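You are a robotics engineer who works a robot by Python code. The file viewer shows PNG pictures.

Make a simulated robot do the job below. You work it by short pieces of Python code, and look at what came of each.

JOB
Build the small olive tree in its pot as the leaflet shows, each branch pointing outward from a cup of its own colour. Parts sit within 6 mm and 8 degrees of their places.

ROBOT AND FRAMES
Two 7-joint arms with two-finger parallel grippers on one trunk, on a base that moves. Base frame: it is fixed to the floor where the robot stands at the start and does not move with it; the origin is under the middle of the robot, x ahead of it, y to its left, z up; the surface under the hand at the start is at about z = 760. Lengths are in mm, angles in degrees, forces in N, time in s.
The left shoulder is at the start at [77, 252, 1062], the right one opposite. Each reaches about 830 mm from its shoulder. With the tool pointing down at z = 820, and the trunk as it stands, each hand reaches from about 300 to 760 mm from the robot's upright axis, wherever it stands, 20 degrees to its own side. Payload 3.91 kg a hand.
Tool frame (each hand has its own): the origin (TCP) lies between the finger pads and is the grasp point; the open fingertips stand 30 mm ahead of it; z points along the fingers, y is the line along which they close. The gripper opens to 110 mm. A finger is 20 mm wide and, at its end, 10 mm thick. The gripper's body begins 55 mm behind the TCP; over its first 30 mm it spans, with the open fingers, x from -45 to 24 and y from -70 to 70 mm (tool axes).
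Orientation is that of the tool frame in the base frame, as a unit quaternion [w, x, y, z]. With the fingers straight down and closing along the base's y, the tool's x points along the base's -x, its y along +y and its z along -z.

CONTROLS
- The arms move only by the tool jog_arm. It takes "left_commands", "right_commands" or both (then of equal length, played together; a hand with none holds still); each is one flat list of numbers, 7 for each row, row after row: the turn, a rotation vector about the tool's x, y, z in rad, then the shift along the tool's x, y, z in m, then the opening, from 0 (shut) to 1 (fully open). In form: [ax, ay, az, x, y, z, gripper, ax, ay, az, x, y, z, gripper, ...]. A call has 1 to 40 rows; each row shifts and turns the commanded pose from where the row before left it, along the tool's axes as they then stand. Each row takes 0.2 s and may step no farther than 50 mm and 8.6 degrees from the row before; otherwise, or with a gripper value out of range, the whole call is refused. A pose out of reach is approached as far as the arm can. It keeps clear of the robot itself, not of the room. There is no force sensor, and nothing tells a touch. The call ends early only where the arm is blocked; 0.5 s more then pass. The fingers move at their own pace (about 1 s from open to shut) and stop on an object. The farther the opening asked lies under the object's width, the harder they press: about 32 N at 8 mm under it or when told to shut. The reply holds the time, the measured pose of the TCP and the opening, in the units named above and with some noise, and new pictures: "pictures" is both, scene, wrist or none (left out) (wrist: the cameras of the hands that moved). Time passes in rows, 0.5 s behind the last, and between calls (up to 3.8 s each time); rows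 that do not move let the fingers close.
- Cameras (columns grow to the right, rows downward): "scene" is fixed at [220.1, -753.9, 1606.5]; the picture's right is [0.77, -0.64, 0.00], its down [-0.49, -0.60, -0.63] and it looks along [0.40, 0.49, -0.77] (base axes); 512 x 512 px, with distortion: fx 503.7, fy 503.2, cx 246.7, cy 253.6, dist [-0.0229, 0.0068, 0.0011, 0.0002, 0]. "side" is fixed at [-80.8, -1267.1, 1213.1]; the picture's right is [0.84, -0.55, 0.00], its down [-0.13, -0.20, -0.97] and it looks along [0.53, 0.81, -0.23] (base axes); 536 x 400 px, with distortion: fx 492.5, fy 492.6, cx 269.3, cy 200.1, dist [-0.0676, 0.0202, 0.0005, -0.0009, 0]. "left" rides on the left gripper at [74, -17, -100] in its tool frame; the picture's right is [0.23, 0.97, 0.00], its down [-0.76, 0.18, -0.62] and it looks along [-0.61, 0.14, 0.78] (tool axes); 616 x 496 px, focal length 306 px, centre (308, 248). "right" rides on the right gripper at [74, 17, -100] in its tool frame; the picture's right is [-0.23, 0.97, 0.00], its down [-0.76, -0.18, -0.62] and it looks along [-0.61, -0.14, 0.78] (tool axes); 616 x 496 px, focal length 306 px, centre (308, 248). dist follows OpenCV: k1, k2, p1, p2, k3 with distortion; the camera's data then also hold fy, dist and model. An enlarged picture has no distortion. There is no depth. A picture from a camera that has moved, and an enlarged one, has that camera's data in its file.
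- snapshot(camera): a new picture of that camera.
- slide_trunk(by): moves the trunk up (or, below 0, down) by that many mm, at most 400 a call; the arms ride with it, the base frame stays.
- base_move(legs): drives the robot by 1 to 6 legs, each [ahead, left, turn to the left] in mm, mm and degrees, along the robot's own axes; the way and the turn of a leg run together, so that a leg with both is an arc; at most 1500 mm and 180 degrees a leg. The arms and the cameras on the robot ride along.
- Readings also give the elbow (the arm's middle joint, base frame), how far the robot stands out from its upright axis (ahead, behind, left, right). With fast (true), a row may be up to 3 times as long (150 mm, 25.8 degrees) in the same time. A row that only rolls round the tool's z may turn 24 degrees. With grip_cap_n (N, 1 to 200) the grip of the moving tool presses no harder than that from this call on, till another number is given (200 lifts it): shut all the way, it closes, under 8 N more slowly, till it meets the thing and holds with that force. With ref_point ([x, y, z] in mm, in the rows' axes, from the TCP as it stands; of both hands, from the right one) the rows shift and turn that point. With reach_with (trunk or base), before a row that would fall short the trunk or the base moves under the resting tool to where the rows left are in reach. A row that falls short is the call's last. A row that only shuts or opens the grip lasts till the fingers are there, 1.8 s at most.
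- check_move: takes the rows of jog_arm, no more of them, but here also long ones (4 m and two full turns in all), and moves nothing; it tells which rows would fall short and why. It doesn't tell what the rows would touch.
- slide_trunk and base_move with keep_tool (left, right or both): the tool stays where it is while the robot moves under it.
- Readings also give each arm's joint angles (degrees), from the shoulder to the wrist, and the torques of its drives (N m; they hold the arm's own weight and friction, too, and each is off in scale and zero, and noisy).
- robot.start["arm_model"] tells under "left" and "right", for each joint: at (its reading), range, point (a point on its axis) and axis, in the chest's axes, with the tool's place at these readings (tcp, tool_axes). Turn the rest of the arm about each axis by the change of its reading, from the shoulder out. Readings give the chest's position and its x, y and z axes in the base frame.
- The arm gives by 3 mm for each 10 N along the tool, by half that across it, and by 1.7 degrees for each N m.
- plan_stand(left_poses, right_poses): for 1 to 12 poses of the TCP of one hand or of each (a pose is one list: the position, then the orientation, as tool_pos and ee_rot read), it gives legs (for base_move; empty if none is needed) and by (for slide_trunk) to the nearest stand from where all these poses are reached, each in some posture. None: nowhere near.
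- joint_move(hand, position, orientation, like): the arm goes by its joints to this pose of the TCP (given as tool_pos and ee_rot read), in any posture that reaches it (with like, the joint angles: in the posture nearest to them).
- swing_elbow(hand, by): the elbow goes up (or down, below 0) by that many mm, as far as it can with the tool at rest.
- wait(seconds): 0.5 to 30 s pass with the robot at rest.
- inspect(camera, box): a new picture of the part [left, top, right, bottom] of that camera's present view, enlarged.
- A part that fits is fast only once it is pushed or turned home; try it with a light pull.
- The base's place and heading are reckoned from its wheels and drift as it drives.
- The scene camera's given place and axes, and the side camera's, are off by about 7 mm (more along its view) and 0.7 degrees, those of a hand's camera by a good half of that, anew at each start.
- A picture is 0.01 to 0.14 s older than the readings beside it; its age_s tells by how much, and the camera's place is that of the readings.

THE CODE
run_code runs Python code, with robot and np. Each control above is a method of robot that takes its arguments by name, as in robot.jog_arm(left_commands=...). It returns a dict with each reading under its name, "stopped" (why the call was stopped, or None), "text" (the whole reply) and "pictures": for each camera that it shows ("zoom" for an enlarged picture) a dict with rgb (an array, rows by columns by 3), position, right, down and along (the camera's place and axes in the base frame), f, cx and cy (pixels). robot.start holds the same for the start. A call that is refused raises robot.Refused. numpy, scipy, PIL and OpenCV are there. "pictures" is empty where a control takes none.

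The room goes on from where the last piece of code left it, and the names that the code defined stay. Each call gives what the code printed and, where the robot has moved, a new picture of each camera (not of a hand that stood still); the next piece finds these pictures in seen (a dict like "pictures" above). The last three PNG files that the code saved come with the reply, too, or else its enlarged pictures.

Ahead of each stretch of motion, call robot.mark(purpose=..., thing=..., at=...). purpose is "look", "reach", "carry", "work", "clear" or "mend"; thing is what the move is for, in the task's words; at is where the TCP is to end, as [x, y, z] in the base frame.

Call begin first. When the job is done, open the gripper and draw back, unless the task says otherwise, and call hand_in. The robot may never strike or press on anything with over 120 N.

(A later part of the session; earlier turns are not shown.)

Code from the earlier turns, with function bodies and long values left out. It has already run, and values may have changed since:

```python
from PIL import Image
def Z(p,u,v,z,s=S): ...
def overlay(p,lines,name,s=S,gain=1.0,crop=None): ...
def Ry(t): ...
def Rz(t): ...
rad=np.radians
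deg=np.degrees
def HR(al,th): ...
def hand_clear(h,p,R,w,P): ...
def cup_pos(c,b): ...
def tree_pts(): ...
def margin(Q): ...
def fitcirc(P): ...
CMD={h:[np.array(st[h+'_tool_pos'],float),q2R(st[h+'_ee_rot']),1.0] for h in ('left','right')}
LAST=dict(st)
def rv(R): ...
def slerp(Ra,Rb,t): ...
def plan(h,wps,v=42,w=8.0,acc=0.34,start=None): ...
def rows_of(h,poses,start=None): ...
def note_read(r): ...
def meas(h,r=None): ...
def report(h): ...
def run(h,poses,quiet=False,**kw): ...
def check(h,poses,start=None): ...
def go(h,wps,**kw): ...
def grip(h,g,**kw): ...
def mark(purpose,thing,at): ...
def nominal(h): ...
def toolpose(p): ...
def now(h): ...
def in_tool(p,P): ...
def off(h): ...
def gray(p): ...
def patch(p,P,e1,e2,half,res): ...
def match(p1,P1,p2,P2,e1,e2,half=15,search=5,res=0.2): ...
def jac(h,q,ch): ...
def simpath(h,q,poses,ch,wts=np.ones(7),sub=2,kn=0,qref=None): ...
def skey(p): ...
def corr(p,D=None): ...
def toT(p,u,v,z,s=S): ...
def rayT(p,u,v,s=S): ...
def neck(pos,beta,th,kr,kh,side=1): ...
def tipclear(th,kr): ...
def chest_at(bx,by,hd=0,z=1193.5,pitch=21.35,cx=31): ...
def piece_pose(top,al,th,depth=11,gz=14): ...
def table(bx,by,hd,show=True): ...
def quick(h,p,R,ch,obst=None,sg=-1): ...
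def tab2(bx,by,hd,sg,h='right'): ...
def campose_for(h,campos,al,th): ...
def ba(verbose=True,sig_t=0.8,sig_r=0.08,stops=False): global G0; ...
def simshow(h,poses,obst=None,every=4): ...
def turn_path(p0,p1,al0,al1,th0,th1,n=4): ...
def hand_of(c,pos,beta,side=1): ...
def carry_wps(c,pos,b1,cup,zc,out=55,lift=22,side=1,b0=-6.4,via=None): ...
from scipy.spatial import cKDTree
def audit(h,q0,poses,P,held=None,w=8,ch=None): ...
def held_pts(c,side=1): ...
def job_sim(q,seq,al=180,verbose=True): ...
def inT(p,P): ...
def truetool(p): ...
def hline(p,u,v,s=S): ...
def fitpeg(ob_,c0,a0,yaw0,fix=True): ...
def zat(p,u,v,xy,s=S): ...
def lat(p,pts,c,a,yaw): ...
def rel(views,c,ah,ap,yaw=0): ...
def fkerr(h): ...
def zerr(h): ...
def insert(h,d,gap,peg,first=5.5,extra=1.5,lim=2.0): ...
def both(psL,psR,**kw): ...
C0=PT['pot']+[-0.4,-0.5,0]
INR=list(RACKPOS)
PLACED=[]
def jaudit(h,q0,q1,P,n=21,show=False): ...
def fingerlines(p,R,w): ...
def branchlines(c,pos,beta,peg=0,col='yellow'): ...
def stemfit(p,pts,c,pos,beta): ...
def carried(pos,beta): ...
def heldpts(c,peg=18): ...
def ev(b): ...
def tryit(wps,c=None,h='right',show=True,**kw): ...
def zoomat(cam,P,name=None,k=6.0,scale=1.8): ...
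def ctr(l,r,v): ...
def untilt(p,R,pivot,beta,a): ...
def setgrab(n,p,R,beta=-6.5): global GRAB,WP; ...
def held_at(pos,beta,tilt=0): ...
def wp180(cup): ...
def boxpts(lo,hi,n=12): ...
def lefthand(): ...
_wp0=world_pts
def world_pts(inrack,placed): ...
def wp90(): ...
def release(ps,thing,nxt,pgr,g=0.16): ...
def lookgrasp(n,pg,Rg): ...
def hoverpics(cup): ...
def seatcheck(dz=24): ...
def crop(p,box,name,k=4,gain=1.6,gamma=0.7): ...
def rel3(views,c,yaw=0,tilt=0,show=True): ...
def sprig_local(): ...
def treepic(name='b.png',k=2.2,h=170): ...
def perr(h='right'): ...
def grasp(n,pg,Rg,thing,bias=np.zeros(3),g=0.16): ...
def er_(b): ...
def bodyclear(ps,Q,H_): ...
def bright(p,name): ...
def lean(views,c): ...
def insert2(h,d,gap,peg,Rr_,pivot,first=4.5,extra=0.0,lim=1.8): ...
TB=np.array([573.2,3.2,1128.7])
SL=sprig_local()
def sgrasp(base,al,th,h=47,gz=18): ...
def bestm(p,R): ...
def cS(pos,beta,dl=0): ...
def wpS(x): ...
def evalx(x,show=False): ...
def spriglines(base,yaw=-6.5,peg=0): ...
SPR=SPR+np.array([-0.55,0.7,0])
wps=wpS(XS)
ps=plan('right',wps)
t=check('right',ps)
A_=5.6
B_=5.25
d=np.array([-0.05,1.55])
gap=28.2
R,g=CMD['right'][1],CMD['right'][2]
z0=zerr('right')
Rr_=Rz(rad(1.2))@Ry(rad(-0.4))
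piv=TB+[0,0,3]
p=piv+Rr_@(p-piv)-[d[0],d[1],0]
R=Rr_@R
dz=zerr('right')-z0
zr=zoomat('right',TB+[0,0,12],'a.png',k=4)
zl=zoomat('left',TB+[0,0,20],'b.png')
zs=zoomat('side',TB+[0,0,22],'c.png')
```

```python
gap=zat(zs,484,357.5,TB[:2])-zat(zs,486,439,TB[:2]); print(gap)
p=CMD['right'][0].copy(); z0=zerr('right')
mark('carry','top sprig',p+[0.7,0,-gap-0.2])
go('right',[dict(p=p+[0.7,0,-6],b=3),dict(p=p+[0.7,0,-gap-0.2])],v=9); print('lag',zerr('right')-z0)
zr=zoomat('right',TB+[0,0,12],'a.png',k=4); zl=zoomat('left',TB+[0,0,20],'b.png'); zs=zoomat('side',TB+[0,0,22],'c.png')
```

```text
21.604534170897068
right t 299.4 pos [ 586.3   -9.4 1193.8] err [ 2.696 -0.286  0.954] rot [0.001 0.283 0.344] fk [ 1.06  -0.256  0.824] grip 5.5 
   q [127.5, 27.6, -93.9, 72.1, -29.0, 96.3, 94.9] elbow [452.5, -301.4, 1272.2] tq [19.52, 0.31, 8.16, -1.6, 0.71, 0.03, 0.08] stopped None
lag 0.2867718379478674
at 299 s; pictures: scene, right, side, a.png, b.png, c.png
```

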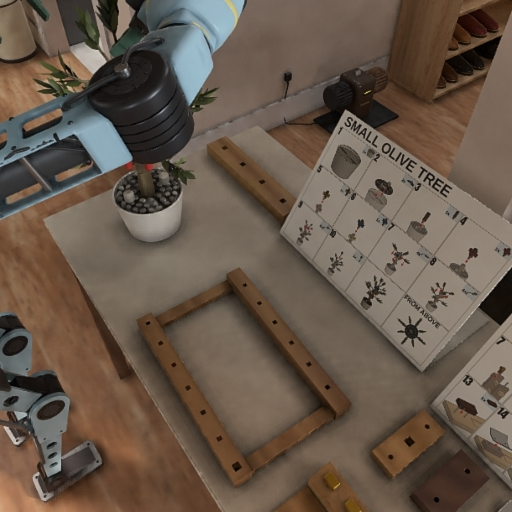

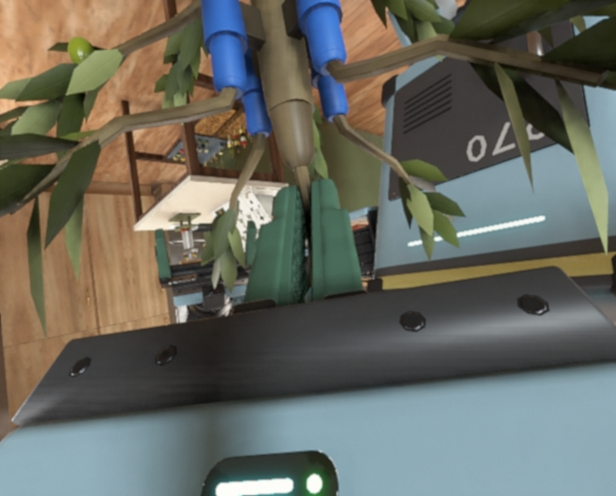

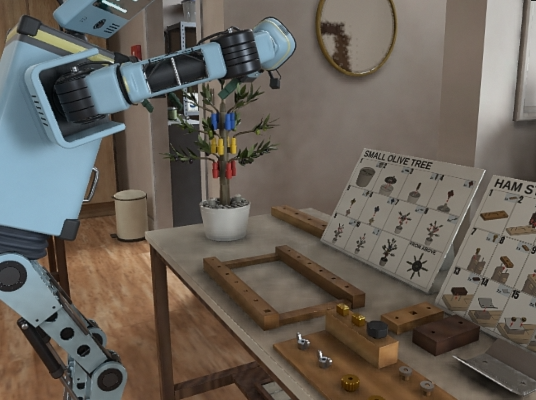

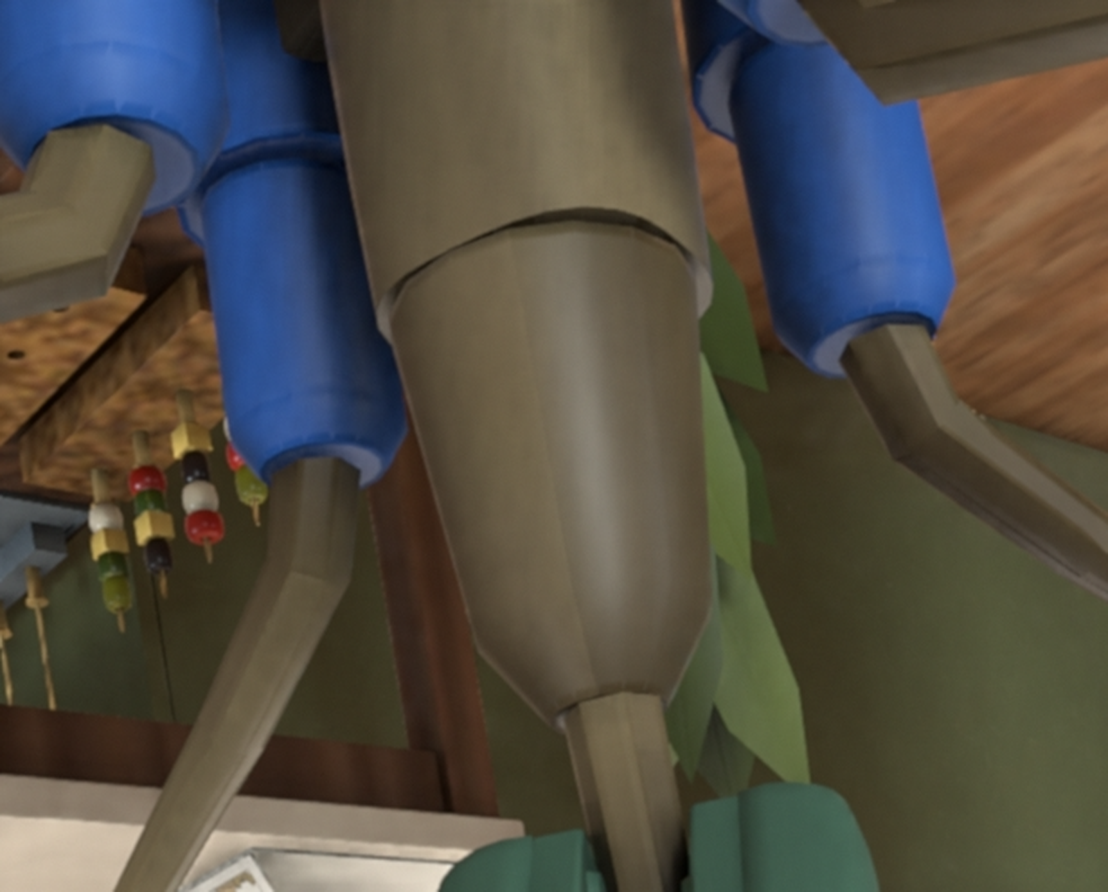

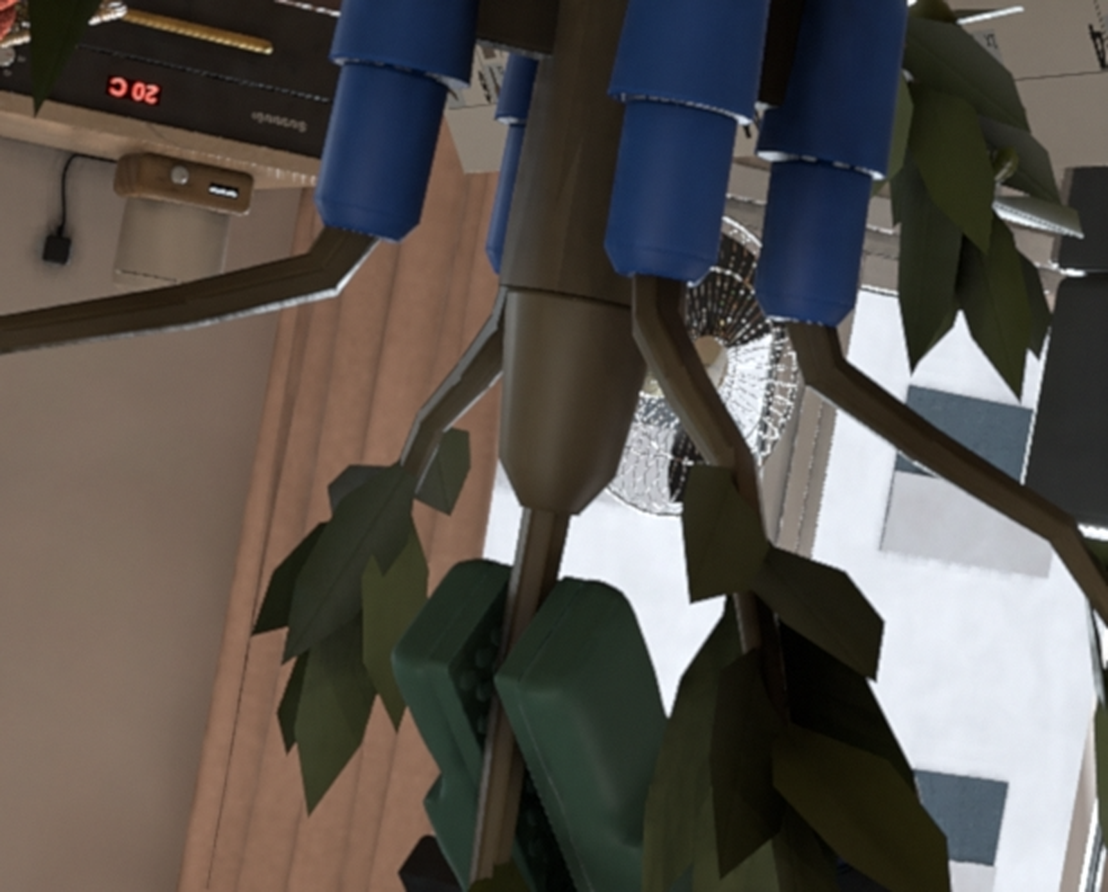

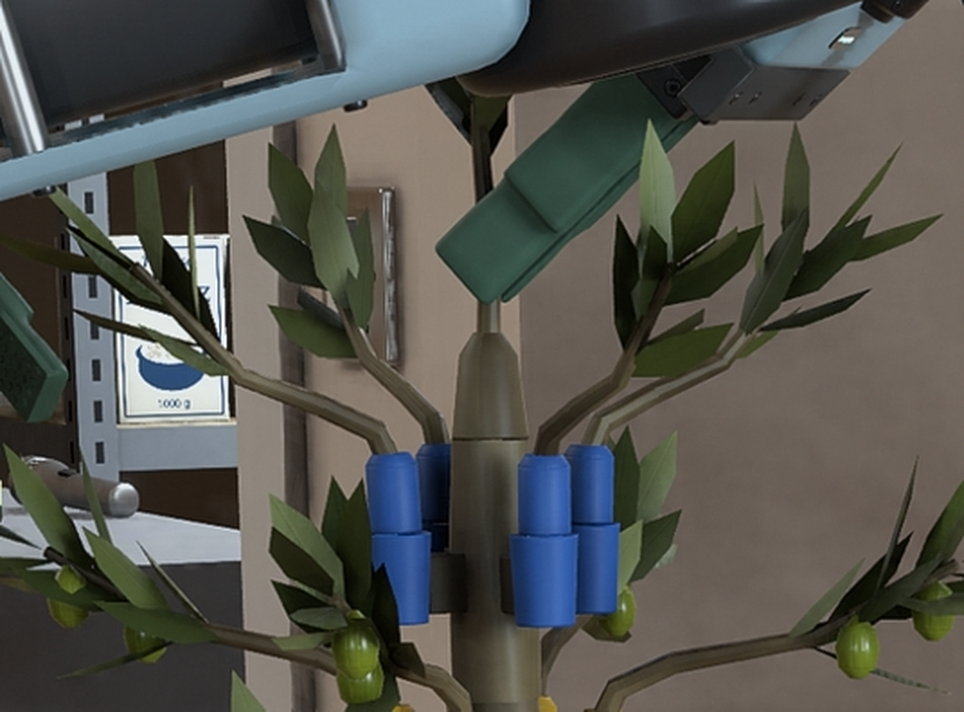

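```python
SPRIGPTS=SL@Rz(rad(-83.5)).T+TB; WP=world_pts(INR,PLACED)
p0,R0,_=CMD['right']
wps=[dict(p=p0-R0[:,2]*38,g=0.2,b=14,v=22),
     dict(p=p0+[34,-70,74],R=HR(-50,34),g=0.3,b=35,v=36),
     dict(p=np.array([570,-220,1268.]),R=HR(-52,16),g=0.7,b=60),
     dict(p=np.array([490,-360,1180.]),R=HR(-45,10),g=1.0)]
ps=plan('right',wps,start=(p0,R0,0.2))
Q,e,cl=audit('right',LAST['right_joint angles'],ps,WP,None,w=5.5); print(len(ps),e.max(0),margin(Q).min(),Q[-1].round(0)); print(cl.round(0).T[:2].astype(int))
t=check('right',ps)
print([hand_clear('right',p,R,22,WP) for p,R,g in ps[:4]])
```

```text
14 [0. 0.] 1.7980464401608458 [ 148.   76. -103.  101.  -66.  113.   76.]
[[  5   8  20  28  29  38  44  55  71  91 118 144 159 164]
 [ 64  77  95 126 156 178 197 213 224 224 228 235 241 243]]
every row is in reach
[{'fing': 5.4, 'body': 14.4, 'prot': 13.9, 'flange': 56.8, 'cam': 62.3}, {'fing': 8.3, 'body': 29.8, 'prot': 29.7, 'flange': 75.2, 'cam': 77.0}, {'fing': 19.9, 'body': 50.1, 'prot': 47.9, 'flange': 93.4, 'cam': 93.3}, {'fing': 29.8, 'body': 75.1, 'prot': 71.6, 'flange': 116.8, 'cam': 120.3}]
at 299 s; pictures: scene, side
```

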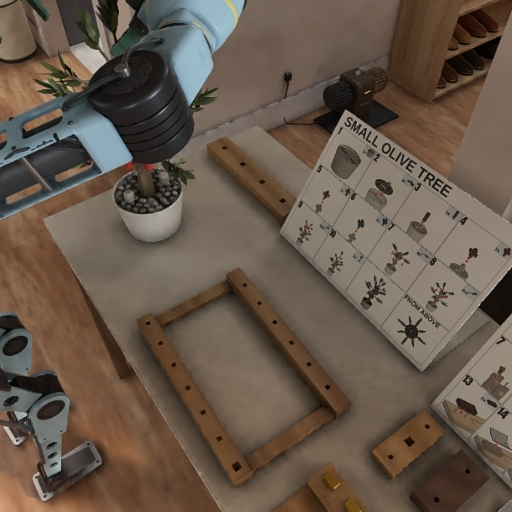

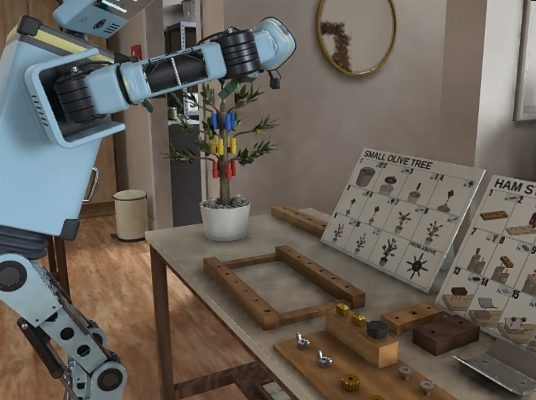

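```python
wps[2]=dict(p=np.array([565,-220,1268.]),R=HR(-52,13),g=0.7,b=60); wps[3]=dict(p=np.array([470,-390,1110.]),R=HR(-42,3),g=1.0)
ps=plan('right',wps,start=(p0,R0,0.2))
Q,e,cl=audit('right',LAST['right_joint angles'],ps,WP,None,w=5.5); print(len(ps),e.max(0),margin(Q).min()); print(cl.round(0).T[:2].astype(int))
t=check('right',ps)
if 'every row' in t and cl[3:,0].min()>20:
    mark('clear','top sprig',ps[-1][0]); run('right',[(p0,R0,0.2)],quiet=True); print(LAST['right_grip_width']); run('right',ps)
    zs=zoomat('side',C0+[0,0,190],None,k=2.0); bright(zs,'a.png')
    zc=zoomat('scene',C0+[0,0,200],None,k=2.0); bright(zc,'b.png')
    treepic('c.png',k=1.7,h=210)
```

```text
16 [0. 0.] 6.177376886152075
[[  5   8  19  29  29  35  43  50  64  80 104 129 144 152 159 162]
 [ 64  76  93 122 153 175 194 209 215 209 205 205 210 216 221 223]]
every row is in reach
21.4
right t 303.6 pos [ 473.5 -391.1 1108.4] err [ 3.5 -1.1 -1.6] rot [0.43  0.273 0.119] fk [ 2.521 -1.42  -0.949] grip 109.7 
   q [143.4, 85.8, -103.7, 111.0, -77.7, 107.2, 69.1] elbow [206.8, -503.1, 1209.9] tq [8.51, -7.52, 8.17, -0.98, 0.09, 0.19, 0.12] stopped None
at 304 s; pictures: scene, right, side, a.png, b.png, c.png
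```

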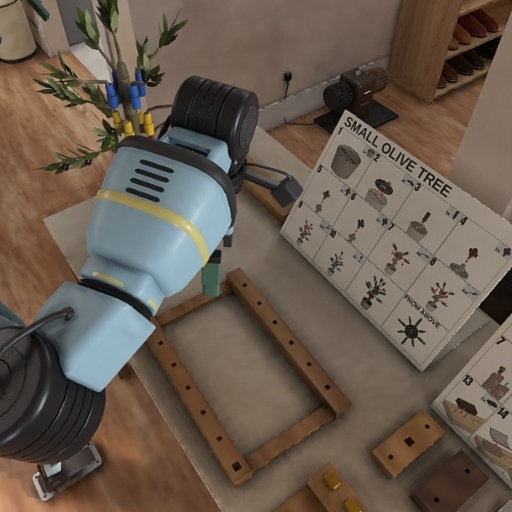

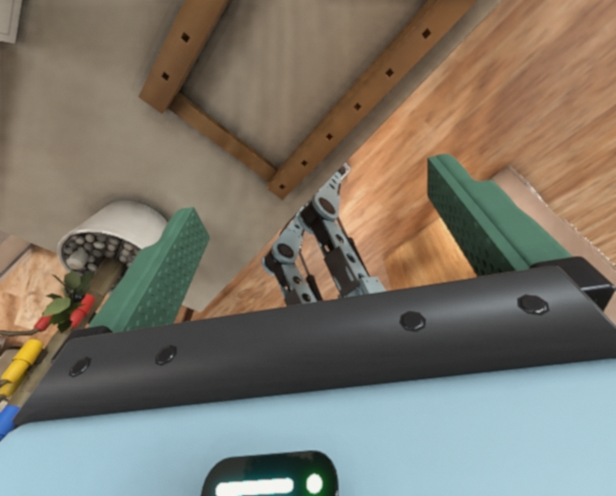

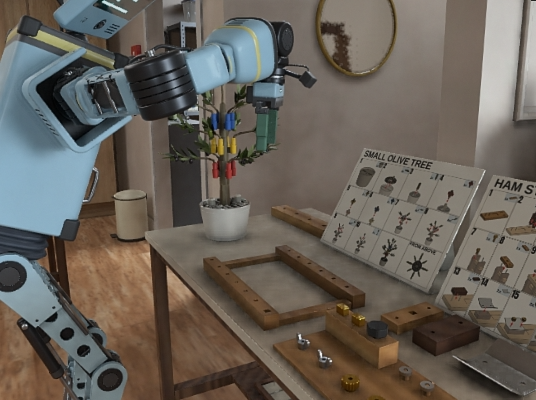

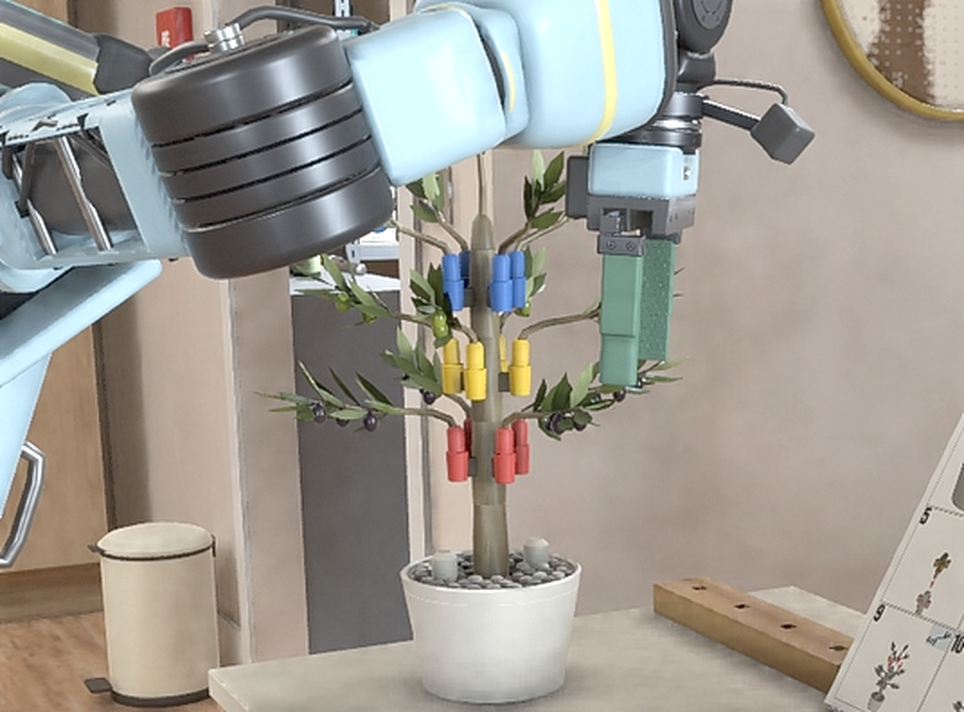

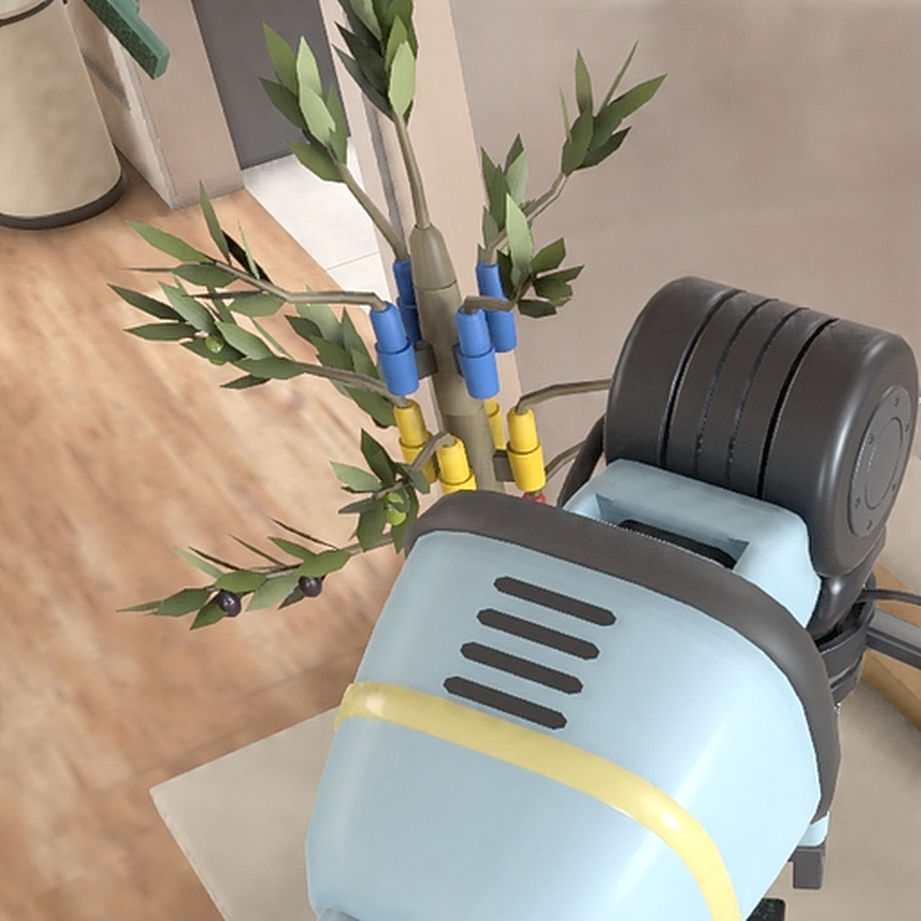

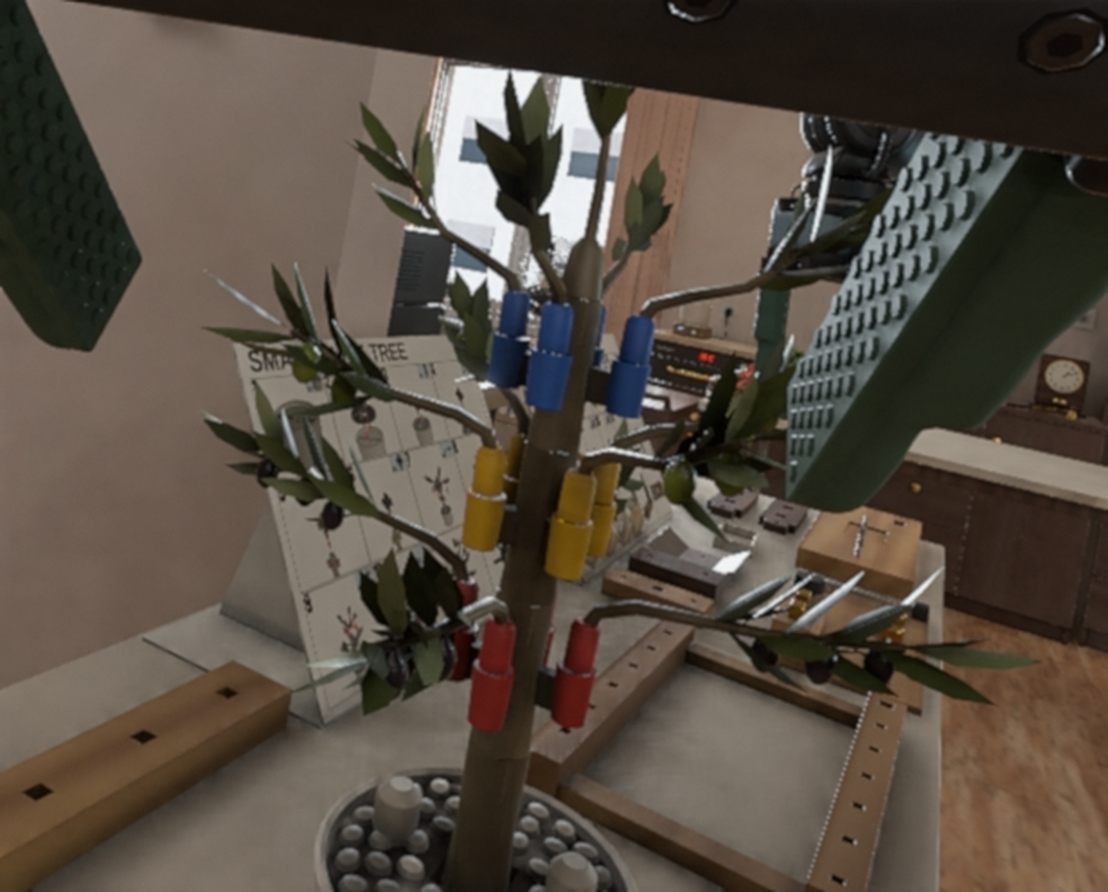

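```python
L=[]
for c_,b in PLACED:
    L+=branchlines(c_,cup_pos(c_,b),b,col='white')[:1]+[(branchlines(c_,cup_pos(c_,b),b)[2][0],'magenta')]
L+=[(np.array([C0,TB+[0,0,117]]),'cyan')]
z1=zoomat('side',C0+[0,0,215],None,k=3.6); overlay(z1,L,'a.png',gain=1.4)
z2=zoomat('scene',C0+[0,0,250],None,k=2.4); overlay(z2,L,'b.png',gain=1.4)
z3=zoomat('left',C0+[0,0,210],None,k=2.0); overlay(z3,L,'c.png',gain=1.5)
Image.open('c.png').rotate(180).save('c.png')
T_=cKDTree(_wp0(INR,PLACED)); print('left hand to tree',T_.query(lefthand())[0].min().round(0),'right',min(hand_clear('right',*CMD['right'][:2],110,_wp0(INR,PLACED)).values()))
```

```text
left hand to tree 142.0 right 162.3
at 304 s; pictures: a.png, b.png, c.png
```

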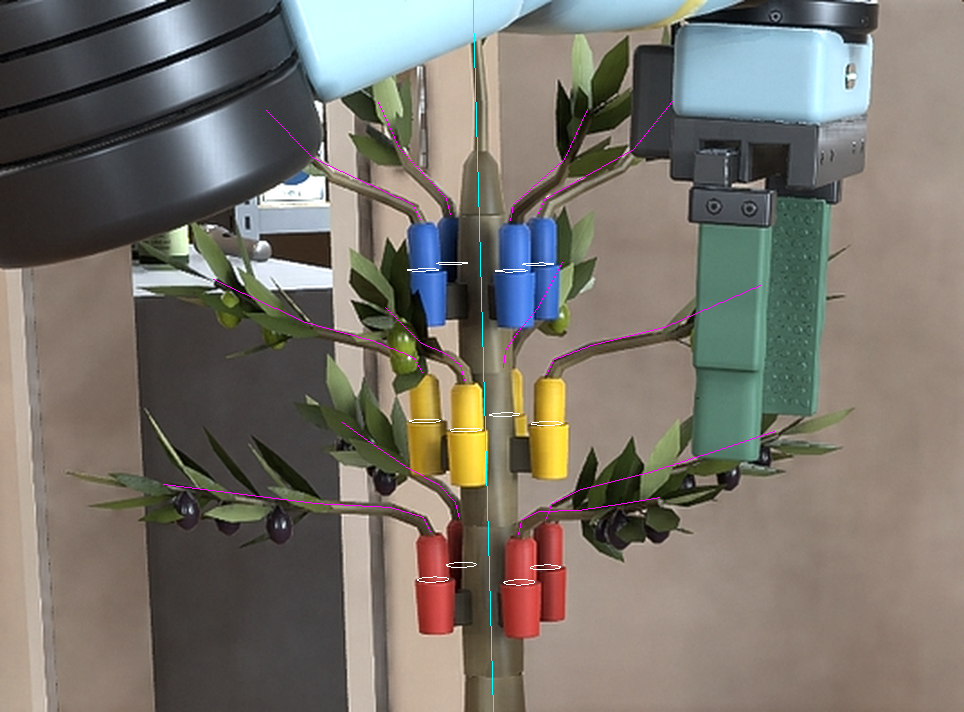

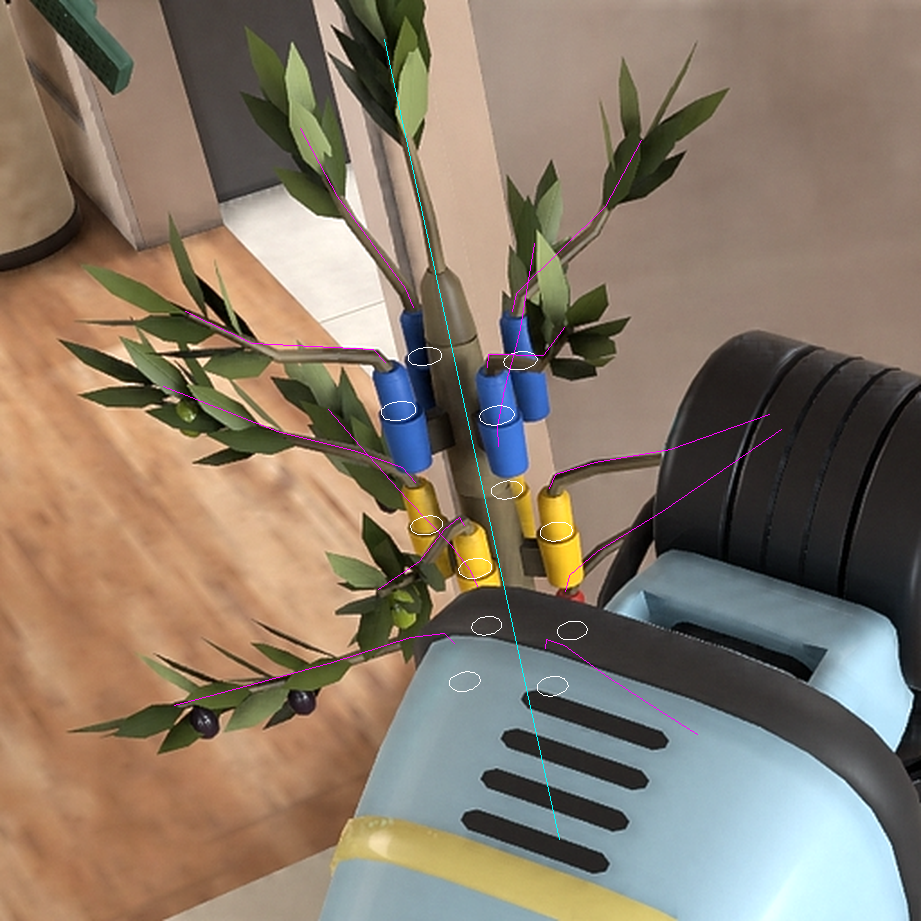

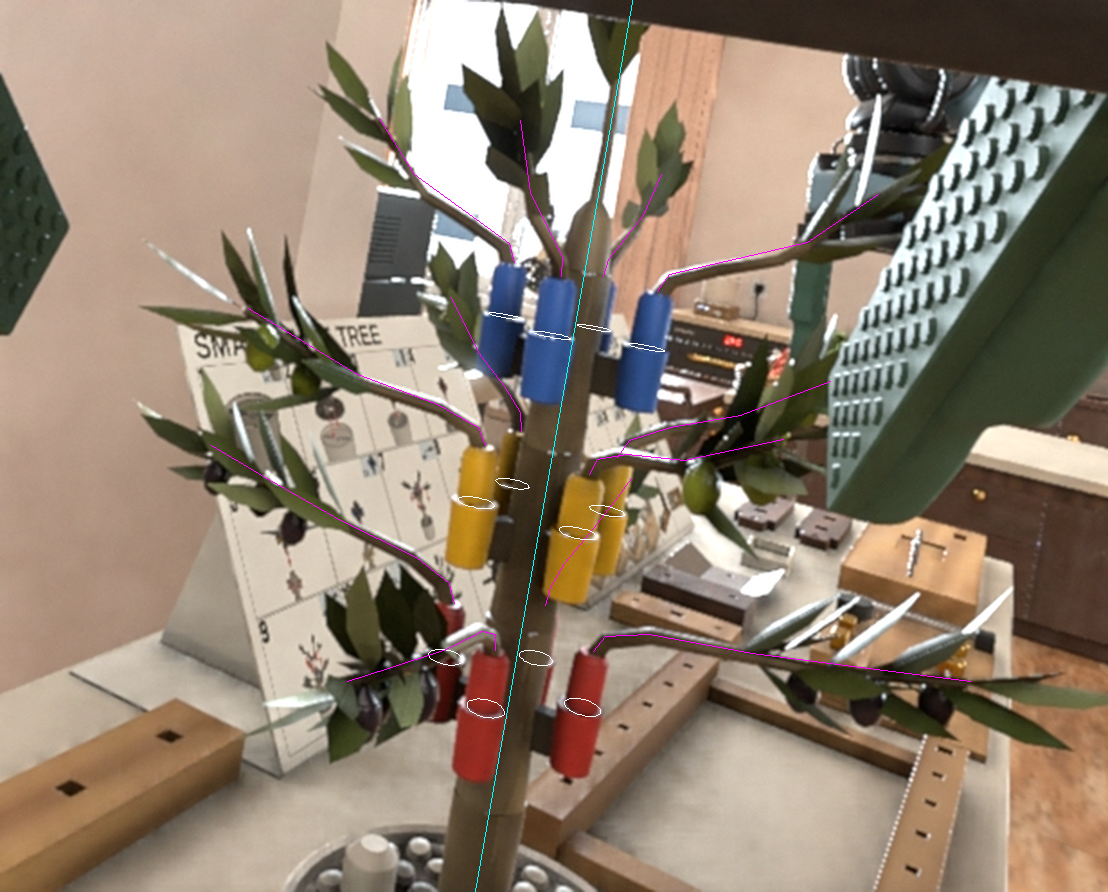

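Request:
hand_in()

```text
Handed in.
```

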